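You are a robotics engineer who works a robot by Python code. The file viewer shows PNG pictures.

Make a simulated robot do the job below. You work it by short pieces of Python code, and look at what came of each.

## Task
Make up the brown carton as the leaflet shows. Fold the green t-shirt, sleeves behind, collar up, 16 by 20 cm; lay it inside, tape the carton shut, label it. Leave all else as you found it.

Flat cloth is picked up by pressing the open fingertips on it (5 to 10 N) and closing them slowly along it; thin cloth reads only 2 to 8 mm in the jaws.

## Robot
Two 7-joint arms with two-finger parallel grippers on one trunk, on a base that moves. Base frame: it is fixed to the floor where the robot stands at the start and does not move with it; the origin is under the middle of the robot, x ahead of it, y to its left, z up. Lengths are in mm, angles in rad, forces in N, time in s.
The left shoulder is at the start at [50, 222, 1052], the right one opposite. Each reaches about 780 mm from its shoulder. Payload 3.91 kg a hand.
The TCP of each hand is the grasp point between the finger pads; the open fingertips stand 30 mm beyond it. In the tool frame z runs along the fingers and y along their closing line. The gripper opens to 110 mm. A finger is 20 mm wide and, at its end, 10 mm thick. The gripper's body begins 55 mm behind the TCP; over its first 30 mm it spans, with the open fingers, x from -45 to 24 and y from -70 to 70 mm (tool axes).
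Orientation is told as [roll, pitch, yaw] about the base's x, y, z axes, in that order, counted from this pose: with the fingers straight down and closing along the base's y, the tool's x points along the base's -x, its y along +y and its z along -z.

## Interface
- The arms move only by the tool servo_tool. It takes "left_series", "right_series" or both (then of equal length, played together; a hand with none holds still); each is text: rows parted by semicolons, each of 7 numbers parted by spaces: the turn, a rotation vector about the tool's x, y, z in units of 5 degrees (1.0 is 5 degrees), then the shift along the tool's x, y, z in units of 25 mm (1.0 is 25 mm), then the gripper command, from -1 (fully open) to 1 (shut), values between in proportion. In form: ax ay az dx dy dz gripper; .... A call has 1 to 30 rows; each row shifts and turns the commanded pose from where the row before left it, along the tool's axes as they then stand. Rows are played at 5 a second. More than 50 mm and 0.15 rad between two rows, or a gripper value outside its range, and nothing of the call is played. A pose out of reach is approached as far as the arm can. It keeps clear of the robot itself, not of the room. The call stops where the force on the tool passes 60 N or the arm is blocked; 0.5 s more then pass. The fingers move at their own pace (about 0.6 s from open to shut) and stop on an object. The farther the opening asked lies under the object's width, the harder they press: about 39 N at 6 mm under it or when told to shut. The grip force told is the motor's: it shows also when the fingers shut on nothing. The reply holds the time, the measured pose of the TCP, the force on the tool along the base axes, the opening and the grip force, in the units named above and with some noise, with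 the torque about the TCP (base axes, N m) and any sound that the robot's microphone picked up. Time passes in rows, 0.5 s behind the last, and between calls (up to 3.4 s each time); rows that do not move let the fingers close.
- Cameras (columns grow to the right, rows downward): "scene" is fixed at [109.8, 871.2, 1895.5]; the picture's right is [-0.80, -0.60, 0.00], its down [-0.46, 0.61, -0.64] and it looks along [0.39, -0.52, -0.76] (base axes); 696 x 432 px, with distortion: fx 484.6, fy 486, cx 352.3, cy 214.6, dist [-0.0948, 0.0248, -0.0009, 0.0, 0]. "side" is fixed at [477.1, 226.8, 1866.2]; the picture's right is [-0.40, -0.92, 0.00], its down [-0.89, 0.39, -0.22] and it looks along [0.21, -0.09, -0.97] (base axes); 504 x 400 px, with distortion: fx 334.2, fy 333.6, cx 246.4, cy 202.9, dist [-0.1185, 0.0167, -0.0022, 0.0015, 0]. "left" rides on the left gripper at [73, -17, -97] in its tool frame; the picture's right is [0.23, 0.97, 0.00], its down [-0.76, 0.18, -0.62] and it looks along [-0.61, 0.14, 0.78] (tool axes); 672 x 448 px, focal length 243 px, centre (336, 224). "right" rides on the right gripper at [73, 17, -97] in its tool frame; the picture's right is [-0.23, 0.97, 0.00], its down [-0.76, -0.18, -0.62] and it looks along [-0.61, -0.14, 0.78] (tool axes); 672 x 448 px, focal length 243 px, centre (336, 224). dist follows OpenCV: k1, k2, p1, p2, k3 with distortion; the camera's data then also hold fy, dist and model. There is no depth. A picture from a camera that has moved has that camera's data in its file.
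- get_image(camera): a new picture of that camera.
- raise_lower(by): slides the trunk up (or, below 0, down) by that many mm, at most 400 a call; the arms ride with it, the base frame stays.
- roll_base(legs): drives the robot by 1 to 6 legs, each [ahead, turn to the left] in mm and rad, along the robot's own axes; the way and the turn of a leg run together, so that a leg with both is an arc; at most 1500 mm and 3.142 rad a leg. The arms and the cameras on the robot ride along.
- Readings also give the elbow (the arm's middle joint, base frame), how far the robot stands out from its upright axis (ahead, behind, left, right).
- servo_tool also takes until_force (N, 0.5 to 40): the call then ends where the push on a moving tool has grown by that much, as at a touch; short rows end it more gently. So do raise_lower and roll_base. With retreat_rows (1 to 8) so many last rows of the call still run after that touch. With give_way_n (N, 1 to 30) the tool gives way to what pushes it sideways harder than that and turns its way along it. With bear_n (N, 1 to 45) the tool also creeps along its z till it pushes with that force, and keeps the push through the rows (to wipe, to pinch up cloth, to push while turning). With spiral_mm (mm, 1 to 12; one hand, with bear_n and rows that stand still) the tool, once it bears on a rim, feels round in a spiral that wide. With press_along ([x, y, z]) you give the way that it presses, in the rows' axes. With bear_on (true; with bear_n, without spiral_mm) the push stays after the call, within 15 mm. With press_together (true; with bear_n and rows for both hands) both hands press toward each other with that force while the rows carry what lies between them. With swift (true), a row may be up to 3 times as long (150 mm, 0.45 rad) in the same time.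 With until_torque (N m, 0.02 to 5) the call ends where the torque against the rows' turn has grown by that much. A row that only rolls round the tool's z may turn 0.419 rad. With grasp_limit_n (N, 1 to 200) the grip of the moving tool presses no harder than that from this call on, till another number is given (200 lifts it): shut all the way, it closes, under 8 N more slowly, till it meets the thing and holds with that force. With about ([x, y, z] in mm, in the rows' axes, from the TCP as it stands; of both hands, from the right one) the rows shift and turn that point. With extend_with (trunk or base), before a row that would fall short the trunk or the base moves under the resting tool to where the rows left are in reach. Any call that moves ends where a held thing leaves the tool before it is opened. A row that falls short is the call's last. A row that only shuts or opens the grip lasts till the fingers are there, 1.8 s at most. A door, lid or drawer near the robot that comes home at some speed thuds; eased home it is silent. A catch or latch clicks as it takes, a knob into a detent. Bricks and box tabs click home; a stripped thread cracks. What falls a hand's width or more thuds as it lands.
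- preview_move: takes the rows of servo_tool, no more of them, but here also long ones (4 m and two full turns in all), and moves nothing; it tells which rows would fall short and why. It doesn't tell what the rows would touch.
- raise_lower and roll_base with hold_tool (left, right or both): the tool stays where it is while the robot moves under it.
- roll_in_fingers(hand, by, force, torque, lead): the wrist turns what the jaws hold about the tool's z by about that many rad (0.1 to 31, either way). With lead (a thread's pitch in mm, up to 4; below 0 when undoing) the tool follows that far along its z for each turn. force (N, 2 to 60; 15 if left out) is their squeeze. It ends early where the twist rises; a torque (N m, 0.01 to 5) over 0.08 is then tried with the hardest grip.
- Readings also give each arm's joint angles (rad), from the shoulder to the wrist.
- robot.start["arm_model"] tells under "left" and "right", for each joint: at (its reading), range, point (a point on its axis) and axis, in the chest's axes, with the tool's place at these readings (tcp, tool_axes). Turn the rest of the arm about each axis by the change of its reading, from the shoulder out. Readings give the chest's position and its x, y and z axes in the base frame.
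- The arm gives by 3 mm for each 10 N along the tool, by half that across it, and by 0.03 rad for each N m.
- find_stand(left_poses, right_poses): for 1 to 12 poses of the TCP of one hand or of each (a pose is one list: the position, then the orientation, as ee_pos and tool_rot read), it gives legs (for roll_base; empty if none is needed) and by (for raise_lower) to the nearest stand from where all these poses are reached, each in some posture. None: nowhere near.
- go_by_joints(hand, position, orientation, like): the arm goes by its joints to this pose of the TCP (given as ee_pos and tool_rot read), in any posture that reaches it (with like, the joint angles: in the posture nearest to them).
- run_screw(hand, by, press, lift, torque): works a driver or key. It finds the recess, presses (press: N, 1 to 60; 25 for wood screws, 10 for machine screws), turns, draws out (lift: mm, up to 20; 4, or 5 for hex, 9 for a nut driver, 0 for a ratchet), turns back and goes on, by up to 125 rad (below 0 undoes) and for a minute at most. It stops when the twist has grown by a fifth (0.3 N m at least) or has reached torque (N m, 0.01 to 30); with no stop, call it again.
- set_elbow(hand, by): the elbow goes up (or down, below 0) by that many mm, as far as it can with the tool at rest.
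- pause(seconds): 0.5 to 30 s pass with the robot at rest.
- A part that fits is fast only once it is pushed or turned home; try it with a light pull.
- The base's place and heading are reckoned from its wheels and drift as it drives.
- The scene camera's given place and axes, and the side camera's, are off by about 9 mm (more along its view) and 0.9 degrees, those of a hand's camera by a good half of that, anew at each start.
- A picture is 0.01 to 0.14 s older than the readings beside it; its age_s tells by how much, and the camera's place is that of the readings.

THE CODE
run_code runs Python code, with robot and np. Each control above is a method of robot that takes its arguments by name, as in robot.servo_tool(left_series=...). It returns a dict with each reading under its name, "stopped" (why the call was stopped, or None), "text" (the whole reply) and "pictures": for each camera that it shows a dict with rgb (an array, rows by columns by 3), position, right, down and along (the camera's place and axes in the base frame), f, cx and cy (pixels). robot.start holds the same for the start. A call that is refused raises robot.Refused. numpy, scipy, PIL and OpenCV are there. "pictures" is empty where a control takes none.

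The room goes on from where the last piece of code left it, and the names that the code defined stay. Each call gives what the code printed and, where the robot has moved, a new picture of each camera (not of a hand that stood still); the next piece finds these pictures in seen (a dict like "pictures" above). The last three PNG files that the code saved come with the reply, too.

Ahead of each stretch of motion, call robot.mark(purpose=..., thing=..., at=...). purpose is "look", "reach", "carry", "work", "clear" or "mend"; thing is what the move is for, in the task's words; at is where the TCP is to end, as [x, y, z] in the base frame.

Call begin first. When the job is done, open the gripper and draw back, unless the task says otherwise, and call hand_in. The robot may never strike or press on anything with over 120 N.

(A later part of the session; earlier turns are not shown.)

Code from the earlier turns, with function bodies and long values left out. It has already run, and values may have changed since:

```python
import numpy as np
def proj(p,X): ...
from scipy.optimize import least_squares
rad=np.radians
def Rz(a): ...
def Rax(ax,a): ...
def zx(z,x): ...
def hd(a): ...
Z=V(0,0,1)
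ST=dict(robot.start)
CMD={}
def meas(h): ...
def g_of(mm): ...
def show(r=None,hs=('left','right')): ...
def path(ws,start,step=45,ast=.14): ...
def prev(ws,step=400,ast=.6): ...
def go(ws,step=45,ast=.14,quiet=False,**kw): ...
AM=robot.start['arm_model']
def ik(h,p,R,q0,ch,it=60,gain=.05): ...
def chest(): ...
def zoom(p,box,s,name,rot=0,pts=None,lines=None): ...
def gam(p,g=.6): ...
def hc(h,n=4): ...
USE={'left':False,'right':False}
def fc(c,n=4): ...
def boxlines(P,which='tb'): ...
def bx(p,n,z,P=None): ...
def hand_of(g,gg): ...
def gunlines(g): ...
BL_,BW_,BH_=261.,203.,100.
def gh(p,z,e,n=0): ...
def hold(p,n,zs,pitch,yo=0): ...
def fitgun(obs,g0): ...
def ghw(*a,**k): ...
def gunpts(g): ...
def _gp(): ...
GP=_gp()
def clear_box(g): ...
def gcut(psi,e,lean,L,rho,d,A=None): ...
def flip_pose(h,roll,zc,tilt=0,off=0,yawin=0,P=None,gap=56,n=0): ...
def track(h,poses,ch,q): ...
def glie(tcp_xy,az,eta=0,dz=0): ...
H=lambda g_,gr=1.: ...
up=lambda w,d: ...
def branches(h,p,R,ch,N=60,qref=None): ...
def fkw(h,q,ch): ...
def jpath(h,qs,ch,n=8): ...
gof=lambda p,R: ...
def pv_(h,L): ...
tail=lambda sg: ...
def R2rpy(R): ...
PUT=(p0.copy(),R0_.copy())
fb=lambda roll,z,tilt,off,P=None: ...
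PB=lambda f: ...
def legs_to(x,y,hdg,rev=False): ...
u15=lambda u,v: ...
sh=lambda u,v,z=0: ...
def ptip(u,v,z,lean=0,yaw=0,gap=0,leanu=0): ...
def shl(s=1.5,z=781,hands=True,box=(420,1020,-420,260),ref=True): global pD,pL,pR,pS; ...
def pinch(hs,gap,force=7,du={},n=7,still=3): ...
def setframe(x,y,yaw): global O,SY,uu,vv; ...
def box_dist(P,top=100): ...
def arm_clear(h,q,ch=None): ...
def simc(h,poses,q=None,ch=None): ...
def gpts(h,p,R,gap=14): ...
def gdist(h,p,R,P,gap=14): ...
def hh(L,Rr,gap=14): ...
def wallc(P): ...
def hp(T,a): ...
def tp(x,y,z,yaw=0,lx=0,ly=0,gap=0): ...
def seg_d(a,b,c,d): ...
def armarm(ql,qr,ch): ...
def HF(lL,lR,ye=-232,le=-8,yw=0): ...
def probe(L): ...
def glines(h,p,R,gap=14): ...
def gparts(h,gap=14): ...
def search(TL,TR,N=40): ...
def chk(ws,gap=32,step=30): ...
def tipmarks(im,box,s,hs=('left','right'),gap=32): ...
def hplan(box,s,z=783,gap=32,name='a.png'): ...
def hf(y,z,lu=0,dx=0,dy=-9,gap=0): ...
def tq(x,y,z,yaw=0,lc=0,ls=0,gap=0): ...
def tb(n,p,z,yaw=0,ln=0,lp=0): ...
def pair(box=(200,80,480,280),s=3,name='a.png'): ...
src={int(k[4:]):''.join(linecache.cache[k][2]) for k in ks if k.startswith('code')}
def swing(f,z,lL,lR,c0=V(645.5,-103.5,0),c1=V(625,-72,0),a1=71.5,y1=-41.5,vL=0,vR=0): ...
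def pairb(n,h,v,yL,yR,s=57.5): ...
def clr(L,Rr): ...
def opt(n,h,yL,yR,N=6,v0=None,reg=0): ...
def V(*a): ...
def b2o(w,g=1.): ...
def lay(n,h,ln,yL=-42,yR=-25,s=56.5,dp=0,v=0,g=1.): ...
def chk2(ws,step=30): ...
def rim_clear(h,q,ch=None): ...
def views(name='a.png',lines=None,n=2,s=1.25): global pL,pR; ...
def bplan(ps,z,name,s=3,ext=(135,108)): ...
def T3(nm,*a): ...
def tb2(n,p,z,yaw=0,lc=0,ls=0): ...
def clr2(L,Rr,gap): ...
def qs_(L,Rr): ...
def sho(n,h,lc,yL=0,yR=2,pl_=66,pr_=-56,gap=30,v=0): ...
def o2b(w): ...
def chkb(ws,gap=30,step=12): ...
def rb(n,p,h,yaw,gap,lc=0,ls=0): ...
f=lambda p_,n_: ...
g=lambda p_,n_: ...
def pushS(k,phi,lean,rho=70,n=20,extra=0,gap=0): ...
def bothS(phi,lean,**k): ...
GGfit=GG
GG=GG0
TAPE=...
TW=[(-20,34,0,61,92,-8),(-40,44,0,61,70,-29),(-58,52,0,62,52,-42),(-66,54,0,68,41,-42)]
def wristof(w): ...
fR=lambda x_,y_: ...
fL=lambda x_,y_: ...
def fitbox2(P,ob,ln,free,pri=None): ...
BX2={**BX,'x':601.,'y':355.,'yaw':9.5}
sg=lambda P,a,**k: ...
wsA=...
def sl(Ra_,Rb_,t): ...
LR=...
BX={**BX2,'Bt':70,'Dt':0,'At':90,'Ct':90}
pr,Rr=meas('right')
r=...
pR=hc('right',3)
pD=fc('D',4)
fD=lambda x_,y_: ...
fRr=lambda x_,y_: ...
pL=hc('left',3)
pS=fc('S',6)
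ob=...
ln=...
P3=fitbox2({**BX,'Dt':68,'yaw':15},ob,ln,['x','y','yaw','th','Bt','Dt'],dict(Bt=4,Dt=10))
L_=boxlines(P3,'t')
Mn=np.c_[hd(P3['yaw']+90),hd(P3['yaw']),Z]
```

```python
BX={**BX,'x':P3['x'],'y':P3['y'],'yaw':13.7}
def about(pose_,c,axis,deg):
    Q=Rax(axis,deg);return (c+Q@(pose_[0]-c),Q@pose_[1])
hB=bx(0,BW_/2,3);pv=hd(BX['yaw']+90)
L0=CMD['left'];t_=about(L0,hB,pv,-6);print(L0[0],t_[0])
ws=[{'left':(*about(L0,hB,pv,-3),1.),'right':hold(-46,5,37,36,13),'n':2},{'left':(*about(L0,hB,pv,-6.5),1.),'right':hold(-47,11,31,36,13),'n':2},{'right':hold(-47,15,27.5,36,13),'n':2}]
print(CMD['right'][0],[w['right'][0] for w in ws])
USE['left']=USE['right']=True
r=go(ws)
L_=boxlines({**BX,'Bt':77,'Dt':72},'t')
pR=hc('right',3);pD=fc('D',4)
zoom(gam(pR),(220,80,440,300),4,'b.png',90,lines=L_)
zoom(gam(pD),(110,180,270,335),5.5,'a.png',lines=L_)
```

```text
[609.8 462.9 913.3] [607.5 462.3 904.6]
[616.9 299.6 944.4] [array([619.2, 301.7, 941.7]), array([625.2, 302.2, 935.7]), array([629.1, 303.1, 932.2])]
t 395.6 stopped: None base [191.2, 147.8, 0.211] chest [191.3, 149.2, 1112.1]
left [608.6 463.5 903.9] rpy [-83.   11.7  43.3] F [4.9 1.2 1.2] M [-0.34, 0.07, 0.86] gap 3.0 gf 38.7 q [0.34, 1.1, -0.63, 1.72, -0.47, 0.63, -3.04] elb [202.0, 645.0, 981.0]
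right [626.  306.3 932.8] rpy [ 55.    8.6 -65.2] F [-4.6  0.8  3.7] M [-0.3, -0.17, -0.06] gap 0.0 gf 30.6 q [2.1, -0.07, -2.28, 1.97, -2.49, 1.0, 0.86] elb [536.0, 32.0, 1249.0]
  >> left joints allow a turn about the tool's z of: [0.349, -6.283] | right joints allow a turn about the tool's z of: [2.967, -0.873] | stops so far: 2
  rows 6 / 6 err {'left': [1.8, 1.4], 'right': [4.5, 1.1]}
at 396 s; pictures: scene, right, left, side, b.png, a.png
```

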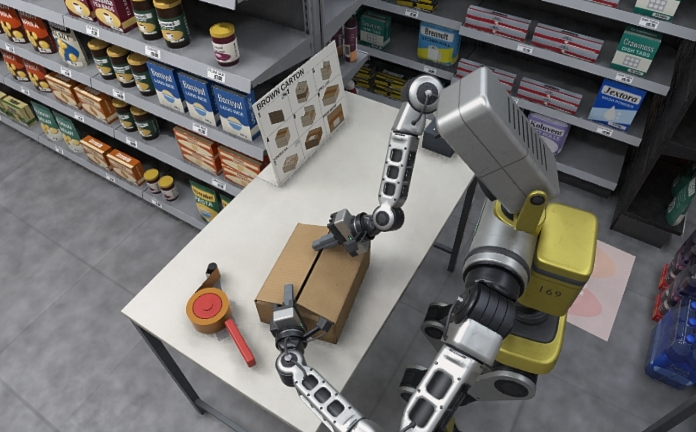

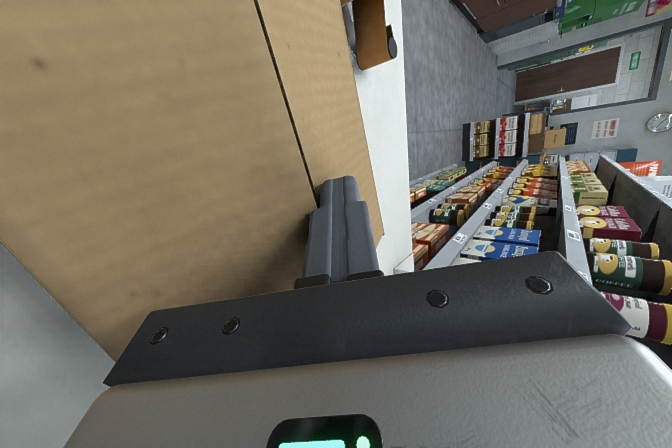

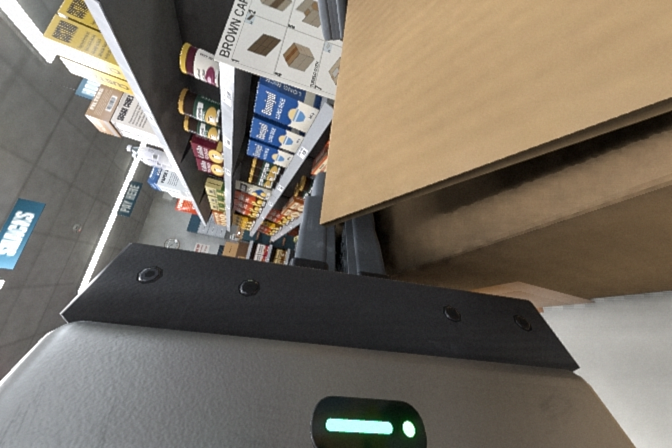

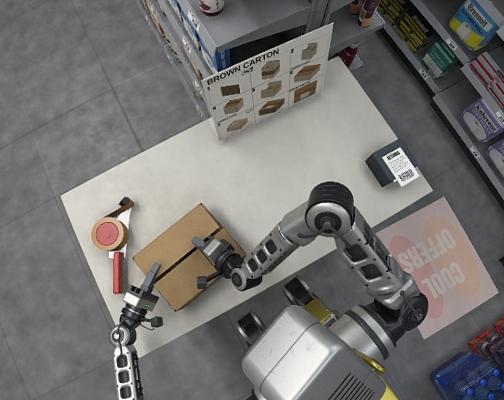

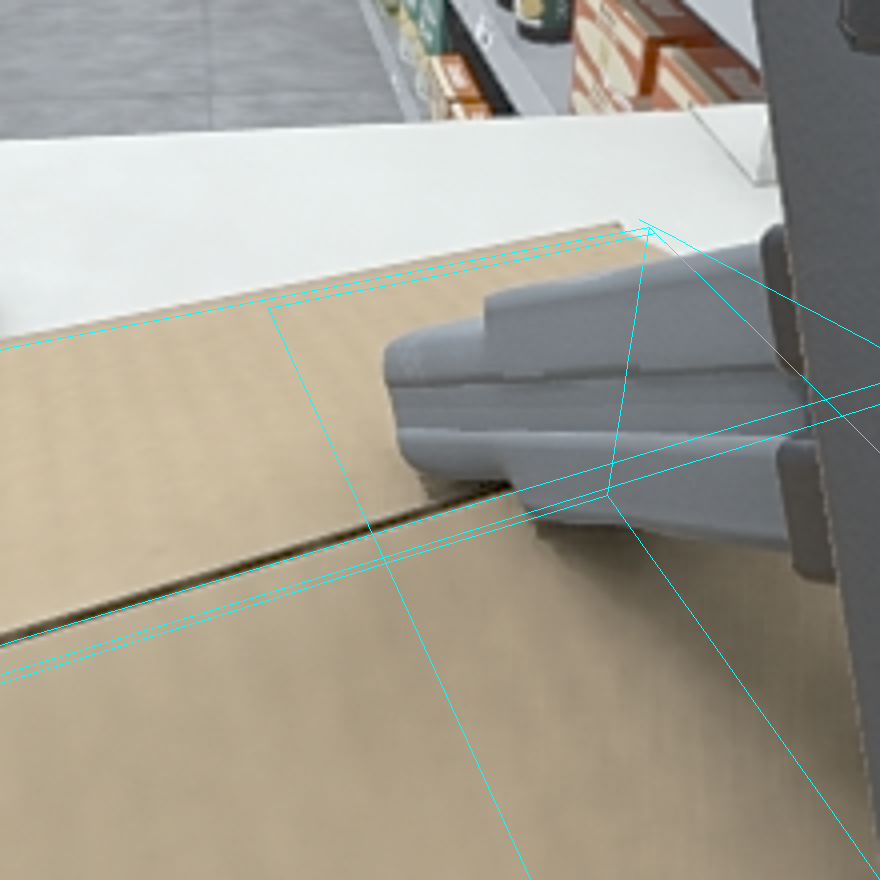

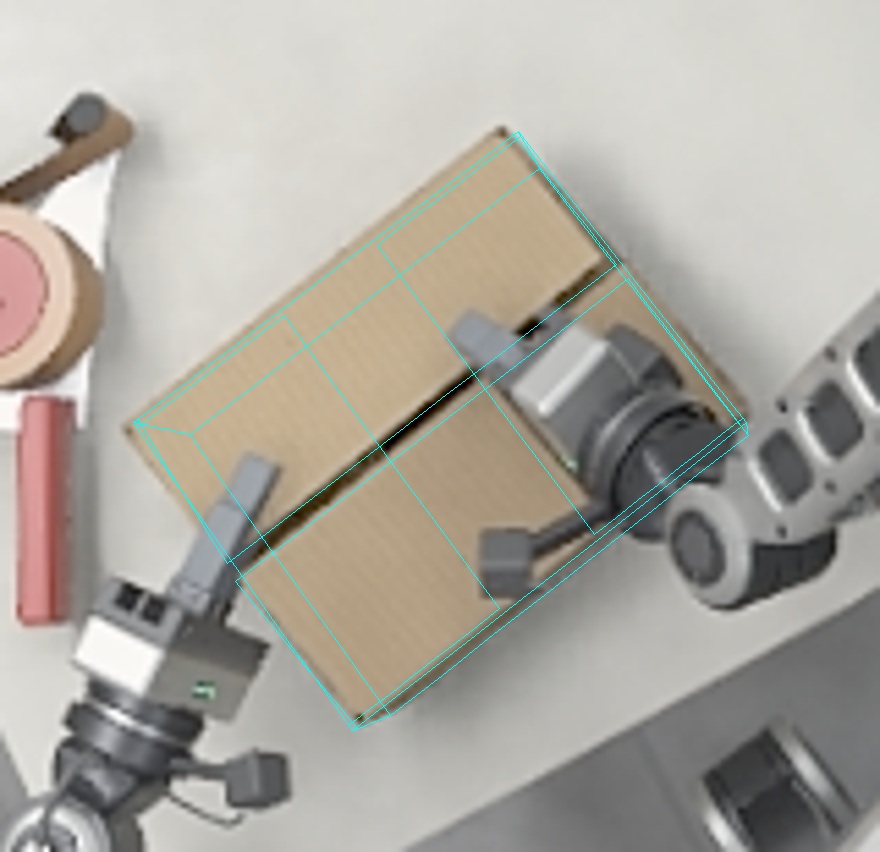

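```python
ks=[i for i,s in src.items() if 'tape gun' in s or "thing='tape" in s];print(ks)
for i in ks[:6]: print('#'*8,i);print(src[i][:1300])
pS=fc('S',8);pD=fc('D',8)
g_=(PUT[0]-PUT[1]@GGfit[1].T@GGfit[0],PUT[1]@GGfit[1].T);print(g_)
zoom(gam(pS),(175,250,275,380),7,'a.png',lines=gunlines(g_));zoom(gam(pD),(80,185,160,305),7.5,'b.png',lines=gunlines(g_))
```

```text
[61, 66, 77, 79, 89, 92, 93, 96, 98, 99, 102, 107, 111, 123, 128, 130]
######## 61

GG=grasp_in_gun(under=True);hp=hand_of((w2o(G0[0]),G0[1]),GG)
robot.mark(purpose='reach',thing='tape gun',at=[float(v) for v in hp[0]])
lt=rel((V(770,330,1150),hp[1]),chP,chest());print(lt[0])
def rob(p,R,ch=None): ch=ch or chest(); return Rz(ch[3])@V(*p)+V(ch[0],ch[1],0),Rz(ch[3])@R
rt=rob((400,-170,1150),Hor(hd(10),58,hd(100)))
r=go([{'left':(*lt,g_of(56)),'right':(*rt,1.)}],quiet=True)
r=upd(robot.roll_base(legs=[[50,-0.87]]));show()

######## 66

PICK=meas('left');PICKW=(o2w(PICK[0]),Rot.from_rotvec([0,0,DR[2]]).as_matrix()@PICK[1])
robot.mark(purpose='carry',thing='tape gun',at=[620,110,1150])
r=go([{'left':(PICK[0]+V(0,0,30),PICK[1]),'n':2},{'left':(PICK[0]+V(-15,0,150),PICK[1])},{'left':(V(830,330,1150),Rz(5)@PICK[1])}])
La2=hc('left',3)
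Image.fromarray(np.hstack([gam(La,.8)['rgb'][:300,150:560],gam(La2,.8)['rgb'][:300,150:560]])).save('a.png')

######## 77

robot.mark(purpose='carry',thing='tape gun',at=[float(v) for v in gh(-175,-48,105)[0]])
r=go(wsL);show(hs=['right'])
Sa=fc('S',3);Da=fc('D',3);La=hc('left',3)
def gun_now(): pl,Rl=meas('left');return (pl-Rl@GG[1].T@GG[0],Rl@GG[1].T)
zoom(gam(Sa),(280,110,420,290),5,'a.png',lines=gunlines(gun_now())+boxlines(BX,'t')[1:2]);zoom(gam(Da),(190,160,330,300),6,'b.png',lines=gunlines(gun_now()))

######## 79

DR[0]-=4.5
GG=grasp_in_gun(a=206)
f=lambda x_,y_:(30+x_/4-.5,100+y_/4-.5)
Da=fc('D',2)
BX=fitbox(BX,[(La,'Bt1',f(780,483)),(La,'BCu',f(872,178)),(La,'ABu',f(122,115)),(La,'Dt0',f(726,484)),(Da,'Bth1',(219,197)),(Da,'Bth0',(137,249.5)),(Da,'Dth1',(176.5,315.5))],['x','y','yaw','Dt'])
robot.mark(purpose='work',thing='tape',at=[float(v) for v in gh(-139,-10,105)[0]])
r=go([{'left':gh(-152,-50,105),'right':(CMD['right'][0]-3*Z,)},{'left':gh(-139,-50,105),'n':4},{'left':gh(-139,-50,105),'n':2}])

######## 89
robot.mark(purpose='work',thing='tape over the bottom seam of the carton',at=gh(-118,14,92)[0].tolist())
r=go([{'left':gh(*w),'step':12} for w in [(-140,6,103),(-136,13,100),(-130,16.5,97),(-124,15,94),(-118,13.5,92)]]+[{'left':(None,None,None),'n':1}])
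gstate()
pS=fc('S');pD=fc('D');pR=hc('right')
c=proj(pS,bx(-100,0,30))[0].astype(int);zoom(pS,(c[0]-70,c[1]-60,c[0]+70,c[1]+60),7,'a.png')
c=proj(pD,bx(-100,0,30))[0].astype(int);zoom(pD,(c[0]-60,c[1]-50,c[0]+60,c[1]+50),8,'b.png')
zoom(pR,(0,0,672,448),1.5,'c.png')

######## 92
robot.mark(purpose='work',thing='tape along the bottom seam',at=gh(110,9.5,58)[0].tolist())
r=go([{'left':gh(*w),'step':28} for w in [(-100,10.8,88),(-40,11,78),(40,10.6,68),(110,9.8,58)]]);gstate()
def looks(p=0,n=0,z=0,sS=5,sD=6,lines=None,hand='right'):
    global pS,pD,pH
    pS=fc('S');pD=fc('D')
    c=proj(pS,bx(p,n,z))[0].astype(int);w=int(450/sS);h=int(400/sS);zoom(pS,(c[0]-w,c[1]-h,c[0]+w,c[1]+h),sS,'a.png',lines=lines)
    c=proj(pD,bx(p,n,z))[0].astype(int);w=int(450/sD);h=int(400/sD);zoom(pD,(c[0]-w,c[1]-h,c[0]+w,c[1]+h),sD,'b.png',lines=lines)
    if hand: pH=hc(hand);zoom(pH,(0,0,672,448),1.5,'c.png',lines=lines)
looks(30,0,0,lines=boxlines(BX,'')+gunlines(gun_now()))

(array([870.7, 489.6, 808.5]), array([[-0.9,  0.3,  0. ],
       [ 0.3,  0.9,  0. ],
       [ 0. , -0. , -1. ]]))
at 396 s; pictures: a.png, b.png
```

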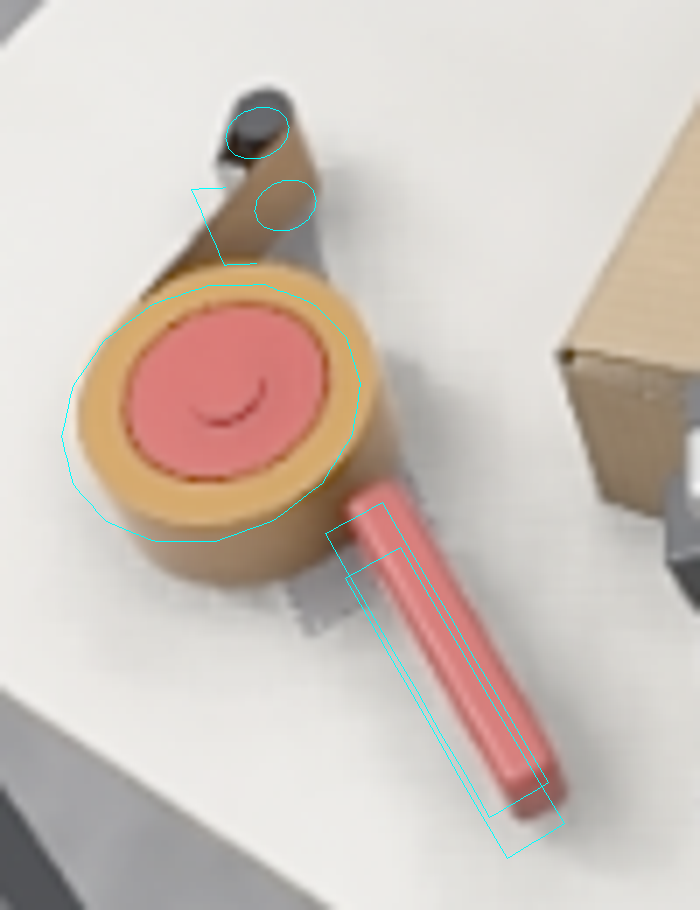

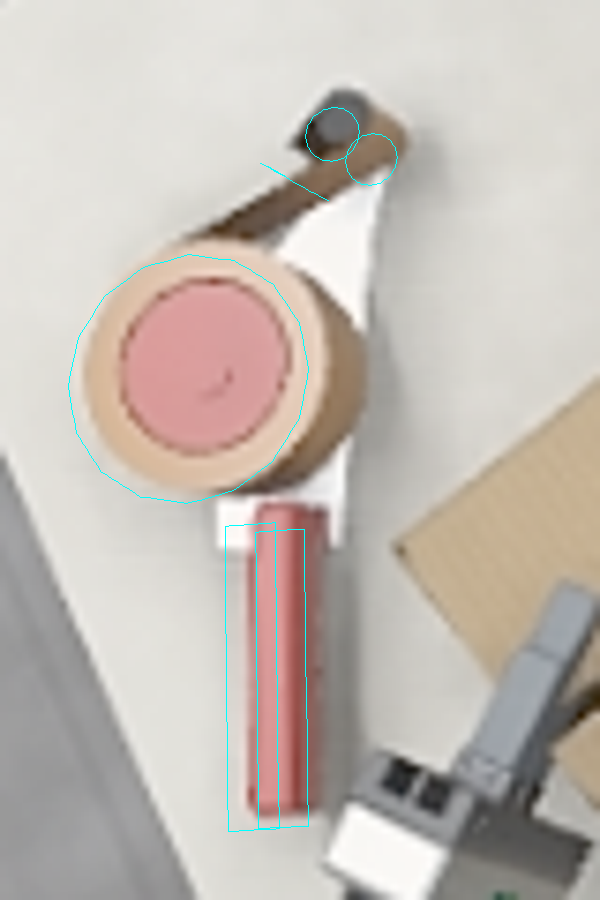

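```python
fS=lambda x_,y_:(175+x_/7-.5,250+y_/7-.5);fD=lambda x_,y_:(80+x_/7.5-.5,185+y_/7.5-.5)
obs=[(pS,(0,0,-24.5),fS(262,113)),(pD,(0,0,-24.5),fD(342,114)),(pS,(101.9,63.9,-24.5),fS(226,392)),(pD,(101.9,63.9,-24.5),fD(205,365)),(pS,(292,39.4,-16),fS(535,780)),(pD,(292,39.4,-16),fD(272,810)),(pS,(165,39.4,-16),fS(373,495)),(pD,(165,39.4,-16),fD(277,506))]
gT=fitgun(obs,g_);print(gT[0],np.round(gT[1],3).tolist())
zoom(gam(pS),(175,250,275,380),7,'a.png',lines=gunlines(gT));zoom(gam(pD),(80,185,160,305),7.5,'b.png',lines=gunlines(gT))
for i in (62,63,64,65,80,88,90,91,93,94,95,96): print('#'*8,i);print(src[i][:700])
```

```text
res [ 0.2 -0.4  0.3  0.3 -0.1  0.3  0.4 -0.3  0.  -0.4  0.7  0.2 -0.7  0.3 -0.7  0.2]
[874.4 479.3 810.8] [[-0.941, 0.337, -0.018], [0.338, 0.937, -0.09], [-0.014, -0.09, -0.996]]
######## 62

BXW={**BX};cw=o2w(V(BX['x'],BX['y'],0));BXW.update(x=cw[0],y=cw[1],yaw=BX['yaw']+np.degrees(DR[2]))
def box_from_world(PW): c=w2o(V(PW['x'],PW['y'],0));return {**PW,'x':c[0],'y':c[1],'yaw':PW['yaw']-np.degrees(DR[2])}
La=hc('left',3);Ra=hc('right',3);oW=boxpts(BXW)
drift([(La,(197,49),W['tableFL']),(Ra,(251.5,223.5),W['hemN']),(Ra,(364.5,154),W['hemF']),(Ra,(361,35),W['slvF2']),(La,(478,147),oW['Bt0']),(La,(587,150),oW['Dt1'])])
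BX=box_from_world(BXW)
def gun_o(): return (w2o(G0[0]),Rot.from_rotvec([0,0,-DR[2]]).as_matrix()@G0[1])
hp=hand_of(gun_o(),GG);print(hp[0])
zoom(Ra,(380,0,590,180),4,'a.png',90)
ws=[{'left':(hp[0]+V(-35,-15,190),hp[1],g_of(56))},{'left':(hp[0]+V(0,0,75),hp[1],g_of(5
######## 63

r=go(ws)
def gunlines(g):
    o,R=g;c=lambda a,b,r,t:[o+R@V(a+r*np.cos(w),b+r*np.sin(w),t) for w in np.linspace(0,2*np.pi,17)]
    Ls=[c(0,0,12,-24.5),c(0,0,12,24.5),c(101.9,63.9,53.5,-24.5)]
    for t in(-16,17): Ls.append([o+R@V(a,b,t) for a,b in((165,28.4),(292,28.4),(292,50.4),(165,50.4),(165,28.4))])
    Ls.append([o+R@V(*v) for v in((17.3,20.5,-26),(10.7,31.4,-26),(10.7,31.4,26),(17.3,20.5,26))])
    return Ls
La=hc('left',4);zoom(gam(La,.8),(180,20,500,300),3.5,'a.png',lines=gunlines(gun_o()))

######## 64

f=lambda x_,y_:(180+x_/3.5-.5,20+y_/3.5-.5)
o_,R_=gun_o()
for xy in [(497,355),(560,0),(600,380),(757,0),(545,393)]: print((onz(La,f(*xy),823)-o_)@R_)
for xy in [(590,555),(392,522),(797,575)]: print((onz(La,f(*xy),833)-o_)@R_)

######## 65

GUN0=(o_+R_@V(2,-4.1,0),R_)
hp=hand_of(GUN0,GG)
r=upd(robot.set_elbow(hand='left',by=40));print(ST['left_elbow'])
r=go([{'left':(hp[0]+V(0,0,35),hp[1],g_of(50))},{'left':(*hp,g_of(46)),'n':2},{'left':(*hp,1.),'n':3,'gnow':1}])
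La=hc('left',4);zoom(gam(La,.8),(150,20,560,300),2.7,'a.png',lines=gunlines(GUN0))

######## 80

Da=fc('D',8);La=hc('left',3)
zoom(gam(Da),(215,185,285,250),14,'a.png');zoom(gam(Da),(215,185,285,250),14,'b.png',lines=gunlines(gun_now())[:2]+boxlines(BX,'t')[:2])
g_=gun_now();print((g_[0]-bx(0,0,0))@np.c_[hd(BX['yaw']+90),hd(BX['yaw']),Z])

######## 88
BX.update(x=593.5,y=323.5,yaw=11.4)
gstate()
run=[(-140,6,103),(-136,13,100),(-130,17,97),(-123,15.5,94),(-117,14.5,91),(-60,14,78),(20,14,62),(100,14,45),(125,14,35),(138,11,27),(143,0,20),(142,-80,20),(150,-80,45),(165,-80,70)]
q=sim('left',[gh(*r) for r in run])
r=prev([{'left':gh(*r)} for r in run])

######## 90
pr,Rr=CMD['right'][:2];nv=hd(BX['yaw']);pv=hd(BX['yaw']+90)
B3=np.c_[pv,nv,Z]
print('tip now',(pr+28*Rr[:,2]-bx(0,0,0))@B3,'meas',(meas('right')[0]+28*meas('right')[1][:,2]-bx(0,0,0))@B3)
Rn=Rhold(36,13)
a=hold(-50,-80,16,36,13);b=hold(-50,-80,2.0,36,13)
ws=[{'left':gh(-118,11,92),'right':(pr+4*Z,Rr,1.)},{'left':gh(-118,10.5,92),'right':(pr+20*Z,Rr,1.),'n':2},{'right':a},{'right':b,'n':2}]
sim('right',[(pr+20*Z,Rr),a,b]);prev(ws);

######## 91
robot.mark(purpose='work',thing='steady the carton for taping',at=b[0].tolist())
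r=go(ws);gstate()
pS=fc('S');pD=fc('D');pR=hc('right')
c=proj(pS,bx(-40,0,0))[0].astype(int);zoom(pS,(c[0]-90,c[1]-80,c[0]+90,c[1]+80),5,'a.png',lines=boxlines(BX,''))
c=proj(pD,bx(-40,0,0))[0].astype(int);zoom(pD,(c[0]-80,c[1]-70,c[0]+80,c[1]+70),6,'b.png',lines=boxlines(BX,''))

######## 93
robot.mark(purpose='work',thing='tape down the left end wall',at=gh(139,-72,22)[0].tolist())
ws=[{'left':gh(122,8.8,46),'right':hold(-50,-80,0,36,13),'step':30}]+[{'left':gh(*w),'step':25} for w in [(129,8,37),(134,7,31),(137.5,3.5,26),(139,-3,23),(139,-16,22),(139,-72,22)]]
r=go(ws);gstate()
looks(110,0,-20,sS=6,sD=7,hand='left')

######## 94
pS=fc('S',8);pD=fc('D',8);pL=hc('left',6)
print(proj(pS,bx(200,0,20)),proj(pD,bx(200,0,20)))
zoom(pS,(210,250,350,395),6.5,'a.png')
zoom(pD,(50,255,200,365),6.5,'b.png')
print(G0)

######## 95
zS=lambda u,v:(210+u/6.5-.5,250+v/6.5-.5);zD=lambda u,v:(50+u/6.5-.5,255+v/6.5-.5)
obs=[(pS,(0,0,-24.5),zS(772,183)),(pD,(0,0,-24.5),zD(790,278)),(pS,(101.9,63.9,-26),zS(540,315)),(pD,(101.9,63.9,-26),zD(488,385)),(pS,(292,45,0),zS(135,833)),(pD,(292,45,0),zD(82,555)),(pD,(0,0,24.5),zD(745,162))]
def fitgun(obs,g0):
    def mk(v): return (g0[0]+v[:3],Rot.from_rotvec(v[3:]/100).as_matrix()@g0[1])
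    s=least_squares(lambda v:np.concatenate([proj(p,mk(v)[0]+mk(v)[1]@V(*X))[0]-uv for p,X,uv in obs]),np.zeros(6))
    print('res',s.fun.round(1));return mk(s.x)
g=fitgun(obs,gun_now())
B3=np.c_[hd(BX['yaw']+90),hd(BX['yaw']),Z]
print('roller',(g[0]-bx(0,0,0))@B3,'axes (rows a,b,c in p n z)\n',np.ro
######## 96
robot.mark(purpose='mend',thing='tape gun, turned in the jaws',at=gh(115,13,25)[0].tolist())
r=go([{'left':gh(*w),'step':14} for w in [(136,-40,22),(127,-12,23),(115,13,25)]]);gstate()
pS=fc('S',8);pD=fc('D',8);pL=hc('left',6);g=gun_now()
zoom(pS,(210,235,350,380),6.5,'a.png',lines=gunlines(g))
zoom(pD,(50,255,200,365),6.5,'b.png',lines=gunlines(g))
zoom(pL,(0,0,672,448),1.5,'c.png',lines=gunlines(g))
at 396 s; pictures: a.png, b.png
```

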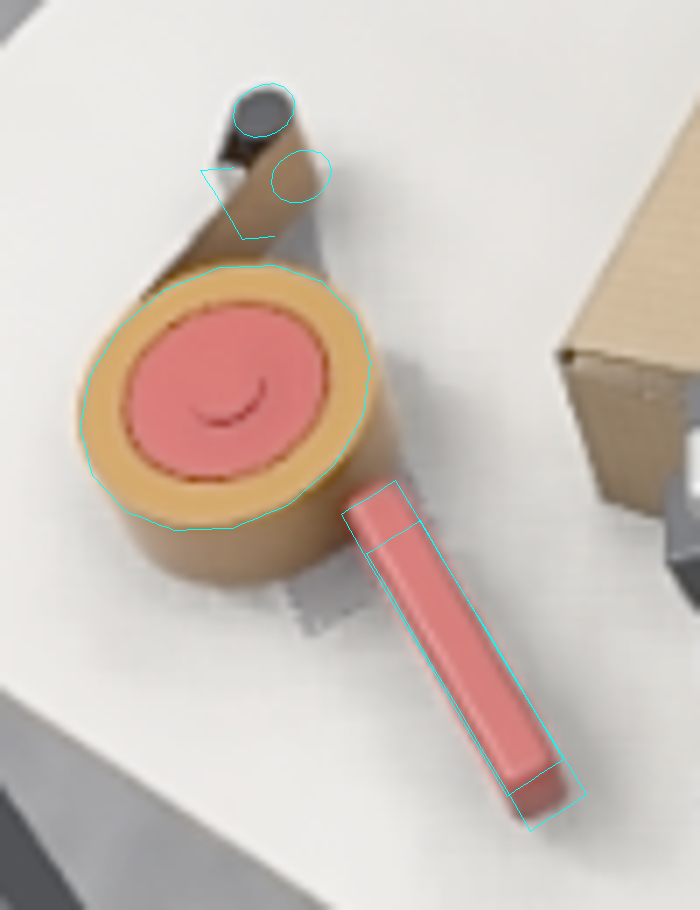

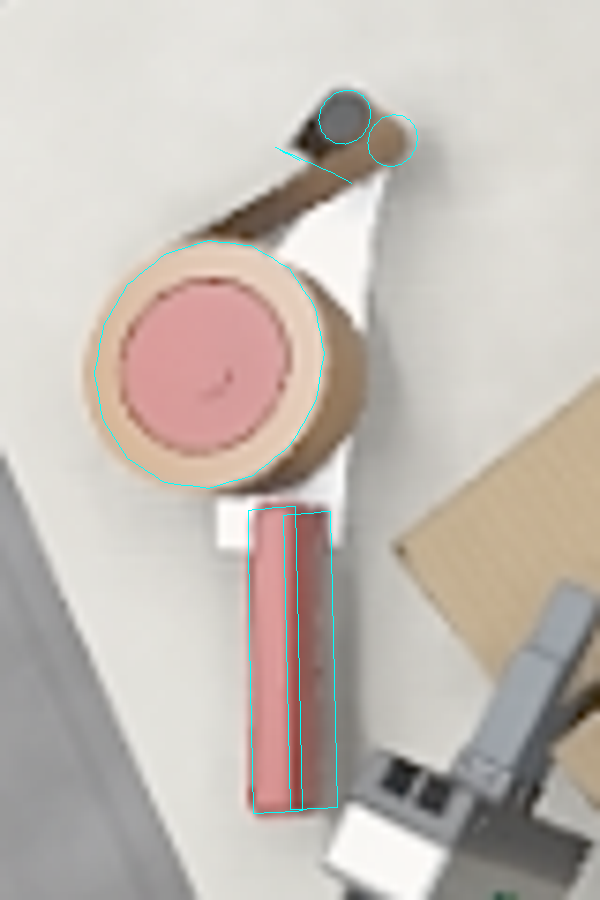

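```python
def gunlines(g):
    o,R=g;c=lambda a,b,r,t:[o+R@V(a+r*np.cos(w),b+r*np.sin(w),t) for w in np.linspace(0,2*np.pi,17)]
    Ls=[c(0,0,12,-24.5),c(0,0,12,24.5),c(101.9,63.9,53.5,-24.5)]
    for t in(-16,17): Ls.append([o+R@V(a,b,t) for a,b in((165,23.4),(292,23.4),(292,45.4),(165,45.4),(165,23.4))])
    Ls.append([o+R@V(*v) for v in((17.3,20.5,-26),(10.7,31.4,-26),(10.7,31.4,26),(17.3,20.5,26))])
    return Ls
obs=[(p,(X[0],34.4 if X[1]==39.4 else X[1],X[2]),uv) for p,X,uv in obs]
def mkflat(v): a=hd(v[2]);return (V(v[0],v[1],809.5),np.c_[a,np.cross(-Z,a),-Z])
s=least_squares(lambda v:np.concatenate([proj(p,mkflat(v)[0]+mkflat(v)[1]@V(*X))[0]-uv for p,X,uv in obs]),[874,479,160]);print(s.x,s.fun.round(1))
gT=mkflat(s.x)
print([np.round(j['range'],2).tolist() for j in robot.start['arm_model']['left']['joints']] if 'joints' in robot.start['arm_model']['left'] else robot.start['arm_model']['left'].keys())
```

```text
[873.  481.9 159.5] [ 0.7  0.2  0.5  1.  -1.  -0.3 -0.8 -0.2  0.1 -1.2  0.2  0.8 -0.1 -0.6 -0.6  0.5]
dict_keys(['at', 'range', 'point', 'axis', 'slides', 'tcp', 'tool_axes'])
at 396 s; pictures: none, as the robot has not moved
```

```python
print(np.round(AM['left']['range'],2).tolist())
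BX.update(x=619.,y=356.5,yaw=14.3);B3=np.c_[hd(BX['yaw']+90),hd(BX['yaw']),Z];AN=bx(132,-8,-17)
def ggrasp(tau=40,a=206,c=-6,under=True):
    z=V(-np.sin(rad(tau)),0,np.cos(rad(tau)));return V(a,34.4,c),zx(z,V(1,0,0) if under else V(-1,0,0))
def runpath():
    hp=hand_of(gT,GG)
    return [(hp[0]+70*Z,hp[1]),hp,(hp[0]+150*Z,hp[1]),gh(200,90,70,10),gh(60,90,92,45),gh(-110,75,102,45),gh(-185,30,105,15)]+[gh(*w) for w in TAPE]+[H(gcut(*w)) for w in TW]
for under in (True,False):
    GG=ggrasp(under=under);PP=runpath()
    for q0,el in branches('left',*PP[0][:2],chest(),30,qref=np.array(ST['left_joint angles'])):
        wv,qs,els=track('left',PP,chest(),q0);qs=np.array(qs)
        print(under,'q0',q0.round(2).tolist(),'elb',el.round(),'worst %.1f'%wv,'\n    min',qs.min(0).round(2).tolist(),'max',qs.max(0).round(2).tolist())
```

```text
[[-1.15, 2.97], [-0.4, 2.57], [-2.57, 2.57], [0.03, 2.51], [-2.86, 2.86], [-2.01, 2.01], [-3.0, 3.0]]
True q0 [1.76, -0.24, 2.13, 1.44, 2.03, 1.27, 1.2] elb [ 488.  385. 1157.] worst 688.9 
    min [1.61, -0.38, 2.03, 1.34, 1.12, -1.99, -1.27] max [2.95, 1.72, 2.55, 2.49, 2.84, 1.34, 2.98]
True q0 [0.82, 0.92, -0.69, 1.44, -1.83, 1.06, 2.82] elb [291. 632. 993.] worst 12.4 
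    min [0.59, -0.38, -1.86, 0.93, -2.02, 0.52, -0.83] max [2.19, 1.78, -0.35, 2.31, -0.03, 1.62, 2.83]
True q0 [1.71, -0.26, 2.06, 1.44, -1.06, -1.31, -1.92] elb [ 490.  378. 1145.] worst 84.6 
    min [0.95, -0.38, -2.55, 0.93, -1.04, -1.99, -2.98] max [2.83, 2.13, 1.89, 2.31, 2.84, -0.55, -1.4]
True q0 [0.62, 0.53, -0.05, 1.44, 0.89, -1.45, -0.52] elb [324. 558. 914.] worst 84.6 
    min [0.62, -0.38, -2.55, 0.93, 1.12, -1.99, -2.98] max [2.83, 2.13, -0.16, 2.31, 2.84, -0.55, -0.28]
True q0 [0.61, 0.49, -0.0, 1.44, -2.3, 1.48, 2.59] elb [329. 548. 909.] worst 12.4 
    min [0.55, -0.38, -1.86, 0.93, -2.12, 0.52, -0.83] max [2.19, 1.78, -0.23, 2.31, -0.03, 1.62, 2.8]
True q0 [0.79, -0.04, 0.64, 1.44, 0.15, -1.76, -1.05] elb [412. 423. 914.] worst 84.6 
    min [0.54, -0.38, -2.55, 0.93, 0.97, -1.99, -2.98] max [2.83, 2.13, -0.15, 2.31, 2.84, -0.55, -0.32]
True q0 [1.57, 1.06, -1.84, 1.44, -1.33, 0.62, 2.83] elb [ 300.  655. 1107.] worst 12.5 
    min [1.22, -0.38, -1.86, 0.93, -2.01, 0.52, -0.83] max [2.2, 1.78, -1.16, 2.31, -0.03, 1.62, 2.91]
False q0 [1.69, 1.04, -2.02, 1.44, -1.22, 0.56, -0.35] elb [ 305.  653. 1124.] worst 86.0 
    min [0.96, -0.38, -2.55, 0.94, -2.0, 0.55, -2.98] max [2.8, 2.1, -0.19, 2.31, -0.02, 1.99, -0.23]
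False q0 [-1.01, 2.48, 0.22, 1.44, 0.32, 0.32, -1.42] elb [ 363.  597. 1222.] worst 351.9 
    min [-1.13, 0.67, -0.15, 0.93, -1.99, 0.23, -2.98] max [1.01, 2.55, 1.46, 2.31, 0.02, 1.99, -0.96]
False q0 [1.37, 1.07, -1.54, 1.44, 1.68, -0.73, 2.85] elb [ 294.  656. 1080.] worst 17.8 
    min [0.92, -0.38, -2.34, 0.93, 1.11, -1.73, -0.72] max [2.14, 1.81, -0.84, 2.31, 2.84, -0.53, 2.91]
False q0 [0.77, -0.01, 0.59, 1.44, 0.21, -1.76, 2.13] elb [405. 432. 909.] worst 17.8 
    min [0.59, -0.38, -2.34, 0.93, 0.44, -1.85, -0.72] max [2.14, 1.81, 0.4, 2.31, 2.84, -0.53, 2.42]
False q0 [1.14, 1.05, -1.21, 1.44, -1.6, 0.84, -0.28] elb [ 290.  652. 1049.] worst 86.0 
    min [0.96, -0.38, -2.55, 0.94, -2.0, 0.55, -2.98] max [2.8, 2.1, -0.19, 2.31, -0.02, 1.99, -0.22]
False q0 [0.65, 0.7, -0.27, 1.44, -2.08, 1.31, -0.42] elb [306. 592. 939.] worst 86.0 
    min [0.85, -0.38, -2.55, 0.94, -2.0, 0.55, -2.98] max [2.8, 2.1, -0.19, 2.31, -0.02, 1.99, -0.23]
False q0 [1.05, -0.26, 1.07, 1.44, 2.84, 1.74, -1.4] elb [458. 372. 974.] worst 195.6 
    min [0.8, -0.38, -0.98, 1.2, 1.92, 1.22, -2.98] max [1.9, 0.11, 2.12, 2.37, 2.84, 1.99, -1.83]
False q0 [1.41, -0.34, 1.61, 1.44, 2.4, 1.55, -1.72] elb [ 488.  357. 1066.] worst 195.6 
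    min [0.8, -0.38, -0.98, 1.2, 1.92, 1.22, -2.98] max [1.9, 0.11, 2.13, 2.37, 2.84, 1.99, -1.83]
False q0 [1.13, -0.3, 1.21, 1.44, -0.42, -1.7, 1.65] elb [468. 364. 996.] worst 17.8 
    min [0.79, -0.38, -2.34, 0.93, -0.13, -1.93, -0.72] max [2.14, 1.81, 0.9, 2.31, 2.84, -0.53, 2.1]
at 396 s; pictures: none, as the robot has not moved
```

```python
GG=ggrasp();q0=V(1.2,1.0,-1.3,1.44,-1.55,.85,2.8) if False else np.array([1.2,1.0,-1.3,1.44,-1.55,.85,2.8])
def errs(h,PP,ch,q):
    q,e,ea,el=ik(h,*PP[0][:2],q,ch,80);o=[round(max(e,ea))];cur=(*PP[0][:2],0);qs=[q];els=[el]
    for w in PP[1:]:
        worst=0
        for p,R,g in path([{h:(w[0],w[1],0)}],{h:cur},60,.25)[h]: q,e,ea,el=ik(h,p,R,q,ch,14);worst=max(worst,e,ea)
        cur=(w[0],w[1],0);o.append(round(worst));qs.append(q);els.append(el)
    return o,qs,els
BXs=dict(BX)
for x_,y_,yw in((619,356.5,14.3),(605,356,14.3),(605,356,10),(600,362,9),(619,356.5,10)):
    BX.update(x=x_,y=y_,yaw=yw);B3=np.c_[hd(BX['yaw']+90),hd(BX['yaw']),Z];AN=bx(132,-8,-17)
    print((x_,y_,yw),errs('left',runpath(),chest(),q0)[0])
BX=dict(BXs);B3=np.c_[hd(BX['yaw']+90),hd(BX['yaw']),Z];AN=bx(132,-8,-17)
c_=chest();print(c_)
for ch in ((c_[0],c_[1],c_[2]+50,c_[3]),(c_[0],c_[1],c_[2]-50,c_[3]),(c_[0],c_[1],c_[2],c_[3]-5),(c_[0],c_[1],c_[2],c_[3]+5),(c_[0]+20,c_[1]+4,c_[2],c_[3])):
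    print(np.round(ch),errs('left',runpath(),ch,q0)[0])
o,qs,els=errs('left',runpath(),chest(),q0)
for w,q,el in zip(runpath(),qs,els): print(w[0].round(),q.round(2).tolist(),el.round())
```

```text
(619, 356.5, 14.3) [0, 0, 0, 0, 0, 0, 12, 4, 0, 0, 0, 0, 0, 0, 0, 0, 0, 0, 0, 0, 0, 0, 0, 0]
(605, 356, 14.3) [0, 0, 0, 0, 0, 0, 6, 1, 0, 0, 0, 0, 0, 0, 0, 0, 0, 0, 0, 0, 0, 0, 0, 0]
(605, 356, 10) [0, 0, 0, 0, 0, 0, 0, 0, 0, 0, 0, 0, 0, 0, 0, 0, 0, 0, 0, 0, 0, 0, 0, 0]
(600, 362, 9) [0, 0, 0, 0, 0, 0, 0, 0, 0, 0, 0, 0, 0, 0, 0, 0, 0, 0, 0, 0, 0, 0, 0, 0]
(619, 356.5, 10) [0, 0, 0, 0, 0, 0, 0, 0, 0, 0, 0, 0, 0, 0, 0, 0, 0, 0, 0, 0, 0, 0, 0, 0]
(191.3, 149.2, 1112.1, np.float64(12.08940947726037))
[ 191.  149. 1162.   12.] [0, 0, 0, 0, 0, 0, 14, 9, 0, 0, 0, 0, 0, 0, 0, 0, 0, 0, 0, 0, 0, 0, 0, 0]
[ 191.  149. 1062.   12.] [0, 0, 0, 0, 0, 0, 17, 2, 0, 0, 0, 0, 0, 0, 0, 0, 0, 0, 0, 0, 0, 0, 0, 0]
[ 191.  149. 1112.    7.] [0, 0, 0, 0, 0, 0, 0, 0, 0, 0, 0, 0, 0, 0, 0, 0, 0, 0, 0, 0, 0, 0, 0, 0]
[ 191.  149. 1112.   17.] [0, 0, 0, 0, 0, 0, 62, 50, 0, 0, 0, 0, 0, 0, 0, 0, 0, 0, 0, 0, 0, 0, 0, 0]
[ 211.  153. 1112.   12.] [0, 0, 0, 0, 0, 0, 9, 4, 0, 0, 0, 0, 0, 0, 0, 0, 0, 0, 0, 0, 0, 0, 0, 0]
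[692. 586. 886.] [1.15, 1.05, -1.24, 1.44, -1.59, 0.83, 2.86] [ 291.  653. 1052.]
[692. 586. 816.] [1.03, 0.99, -1.26, 1.34, -1.58, 0.69, 2.77] [ 296.  643. 1025.]
[692. 586. 966.] [1.29, 1.07, -1.18, 1.48, -1.57, 1.02, 2.92] [ 292.  656. 1076.]
[ 564.  588. 1178.] [1.72, 1.43, -1.07, 1.97, -1.59, 1.28, 0.79] [ 189.  675. 1130.]
[ 652.  384. 1178.] [2.05, 0.66, -1.48, 1.91, -1.93, 1.58, 1.24] [ 373.  586. 1227.]
[ 703.  185. 1152.] [2.19, -0.09, -1.75, 1.37, -1.81, 1.53, 1.37] [ 439.  383. 1281.]
[ 695.   96. 1103.] [2.11, -0.38, -1.77, 1.12, -1.83, 1.58, 1.4] [ 448.  300. 1247.]
[ 678.  102. 1025.] [1.98, -0.38, -1.85, 1.3, -1.93, 1.57, 1.6] [ 464.  303. 1215.]
[ 669.  135. 1023.] [2.01, -0.27, -1.86, 1.47, -1.94, 1.57, 1.66] [ 466.  336. 1226.]
[ 667.  142. 1082.] [2.13, -0.21, -1.79, 1.48, -1.85, 1.57, 1.59] [ 451.  350. 1260.]
[ 660.  172. 1100.] [2.17, -0.06, -1.77, 1.63, -1.84, 1.52, 1.67] [ 442.  393. 1276.]
[ 653.  200. 1098.] [2.18, 0.08, -1.78, 1.78, -1.87, 1.46, 1.75] [ 435.  432. 1278.]
[ 621.  325. 1103.] [2.11, 0.65, -1.71, 2.18, -2.01, 1.34, 1.76] [ 370.  583. 1237.]
[ 592.  438. 1097.] [1.96, 1.18, -1.59, 2.31, -1.98, 1.14, 1.48] [ 257.  664. 1161.]
[ 566.  539. 1086.] [1.79, 1.57, -1.49, 2.22, -1.71, 0.86, 1.06] [ 150.  672. 1118.]
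[ 544.  628. 1036.] [1.66, 1.78, -1.7, 1.93, -0.67, 0.52, 0.14] [  90.  657. 1106.]
[ 537.  656. 1016.] [1.65, 1.78, -1.79, 1.8, -0.33, 0.59, -0.16] [  91.  657. 1104.]
[533. 671. 996.] [1.59, 1.76, -1.81, 1.73, -0.17, 0.63, -0.34] [  95.  659. 1107.]
[535. 660. 983.] [1.5, 1.75, -1.77, 1.76, -0.11, 0.58, -0.42] [  98.  660. 1111.]
[533. 681. 962.] [1.42, 1.72, -1.76, 1.67, -0.03, 0.63, -0.55] [ 108.  663. 1112.]
[584. 675. 971.] [1.32, 1.43, -1.53, 1.29, -0.29, 1.02, -0.5] [ 191.  675. 1098.]
[613. 635. 990.] [1.38, 1.22, -1.42, 1.12, -0.51, 1.31, -0.57] [ 253.  669. 1092.]
[ 624.  599. 1001.] [1.44, 1.06, -1.39, 1.0, -0.62, 1.54, -0.73] [ 300.  655. 1094.]
[627. 582. 997.] [1.45, 0.98, -1.4, 0.93, -0.64, 1.62, -0.83] [ 321.  646. 1094.]
at 396 s; pictures: none, as the robot has not moved
```

```python
pl,Rl=meas('left');cP=pl+28*Rl[:,2];Q=Rz(-5.);sh=-5*hd(BX['yaw'])
mv=lambda P_:(cP+Q@(P_[0]-cP)+sh,Q@P_[1])
cN=mv((bx(0,0,0),np.eye(3)))[0];BXn={**BX,'x':cN[0],'y':cN[1],'yaw':BX['yaw']-5};print(BXn['x'],BXn['y'],BXn['yaw'])
pvn=hd(BXn['yaw']+90);nvn=hd(BXn['yaw'])
L1=mv(CMD['left']);R1=mv(CMD['right'])
Lm=mv(meas('left'))
BXs=dict(BX);BX=dict(BXn)
wsB=[{'left':(*L1,1.),'right':(*R1,1.),'n':3},{'left':(*Lm,g_of(14)),'n':2,'gnow':1},{'left':(Lm[0]+30*pvn+2*Z,Lm[1],g_of(14))},{'left':(Lm[0]+64*pvn+5*Z,Lm[1],g_of(16))},
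     {'left':(Lm[0]+80*pvn+50*Z,Lm[1],g_of(40)),'right':hold(-47,15,16,36,13),'n':2},{'left':(Lm[0]+85*pvn+105*Z,Lm[1],g_of(56)),'right':hold(-47,15.5,4.5,36,13),'n':2}]
print(R1[0],hold(-47,15,27.5,36,13)[0])
prev(wsB)
GPw=GP@gT[1].T+gT[0]
from scipy.spatial import cKDTree
tr_=cKDTree(GPw)
print([round(tr_.query(gpts('left',w['left'][0],w['left'][1],20))[0].min()) for w in wsB])
hp=hand_of(gT,GG);PRE=(hp[0]+60*Z-25*hp[1][:,2],hp[1])
qa=ik('left',*wsB[-1]['left'][:2],np.array(ST['left_joint angles']),chest(),60,0.)[0];qb=ik('left',*PRE,q0,chest(),60,0.)[0];print(qa.round(2),qb.round(2))
BX=BXs
```

```text
606.6639509432376 356.305027544267 9.3
[612.1 302.2 932.2] [615.4 303.7 932.2]
6 rows: every row is in reach
[158, 157, 159, 151, 169, 205]
[ 0.5  1.3 -0.5  1.6 -0.4  1.  -2.9] [ 1.2  1.1 -1.3  1.5 -1.6  0.8  2.9]
at 396 s; pictures: scene, side
```

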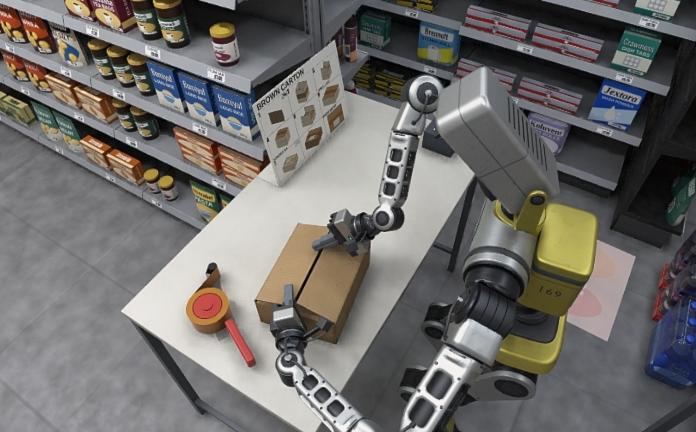

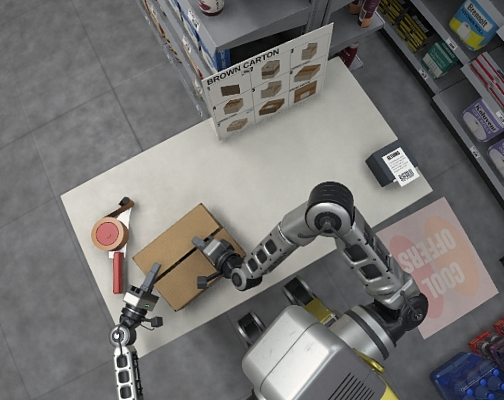

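```python
robot.mark(purpose='work',thing='brown carton (shut the long flaps)',at=[float(v) for v in wsB[-1]['right'][0]])
USE['left']=USE['right']=True
r=go(wsB)
BX={**BXn,'Bt':90,'Dt':85};B3=np.c_[hd(BX['yaw']+90),hd(BX['yaw']),Z];AN=bx(132,-8,-17)
L_=boxlines(BX,'t')
pR=hc('right',3);pD=fc('D',4);pS=fc('S',4)
zoom(gam(pR),(100,0,600,300),2.2,'b.png',90,lines=L_)
zoom(gam(pD),(110,180,270,335),5.5,'a.png',lines=L_)
zoom(gam(pS),(240,200,400,360),5.5,'c.png',lines=L_)
```

```text
t 399.2 stopped: None base [191.2, 147.8, 0.211] chest [191.1, 149.1, 1111.2]
left [ 592.8  547.8 1009.2] rpy [-82.8  11.5  38.1] F [2.5 1.3 1.2] M [0.02, 0.27, -0.11] gap 55.9 gf 0.0 q [0.33, 1.13, -0.2, 1.59, -0.65, 1.07, -2.68] elb [198.0, 651.0, 994.0]
right [614.6 307.8 911.1] rpy [ 55.    8.5 -69.9] F [-1.8  0.9  6.4] M [-0.23, -0.14, -0.06] gap 0.0 gf 30.5 q [2.02, -0.13, -2.27, 1.94, -2.46, 1.12, 0.91] elb [539.0, 51.0, 1228.0]
  >> left joints allow a turn about the tool's z of: [0.524, -6.109] | right joints allow a turn about the tool's z of: [2.793, -0.873] | stops so far: 2
  rows 11 / 11 err {'left': [1.0, 0.4], 'right': [4.6, 0.9]}
at 399 s; pictures: scene, right, left, side, b.png, a.png, c.png
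```

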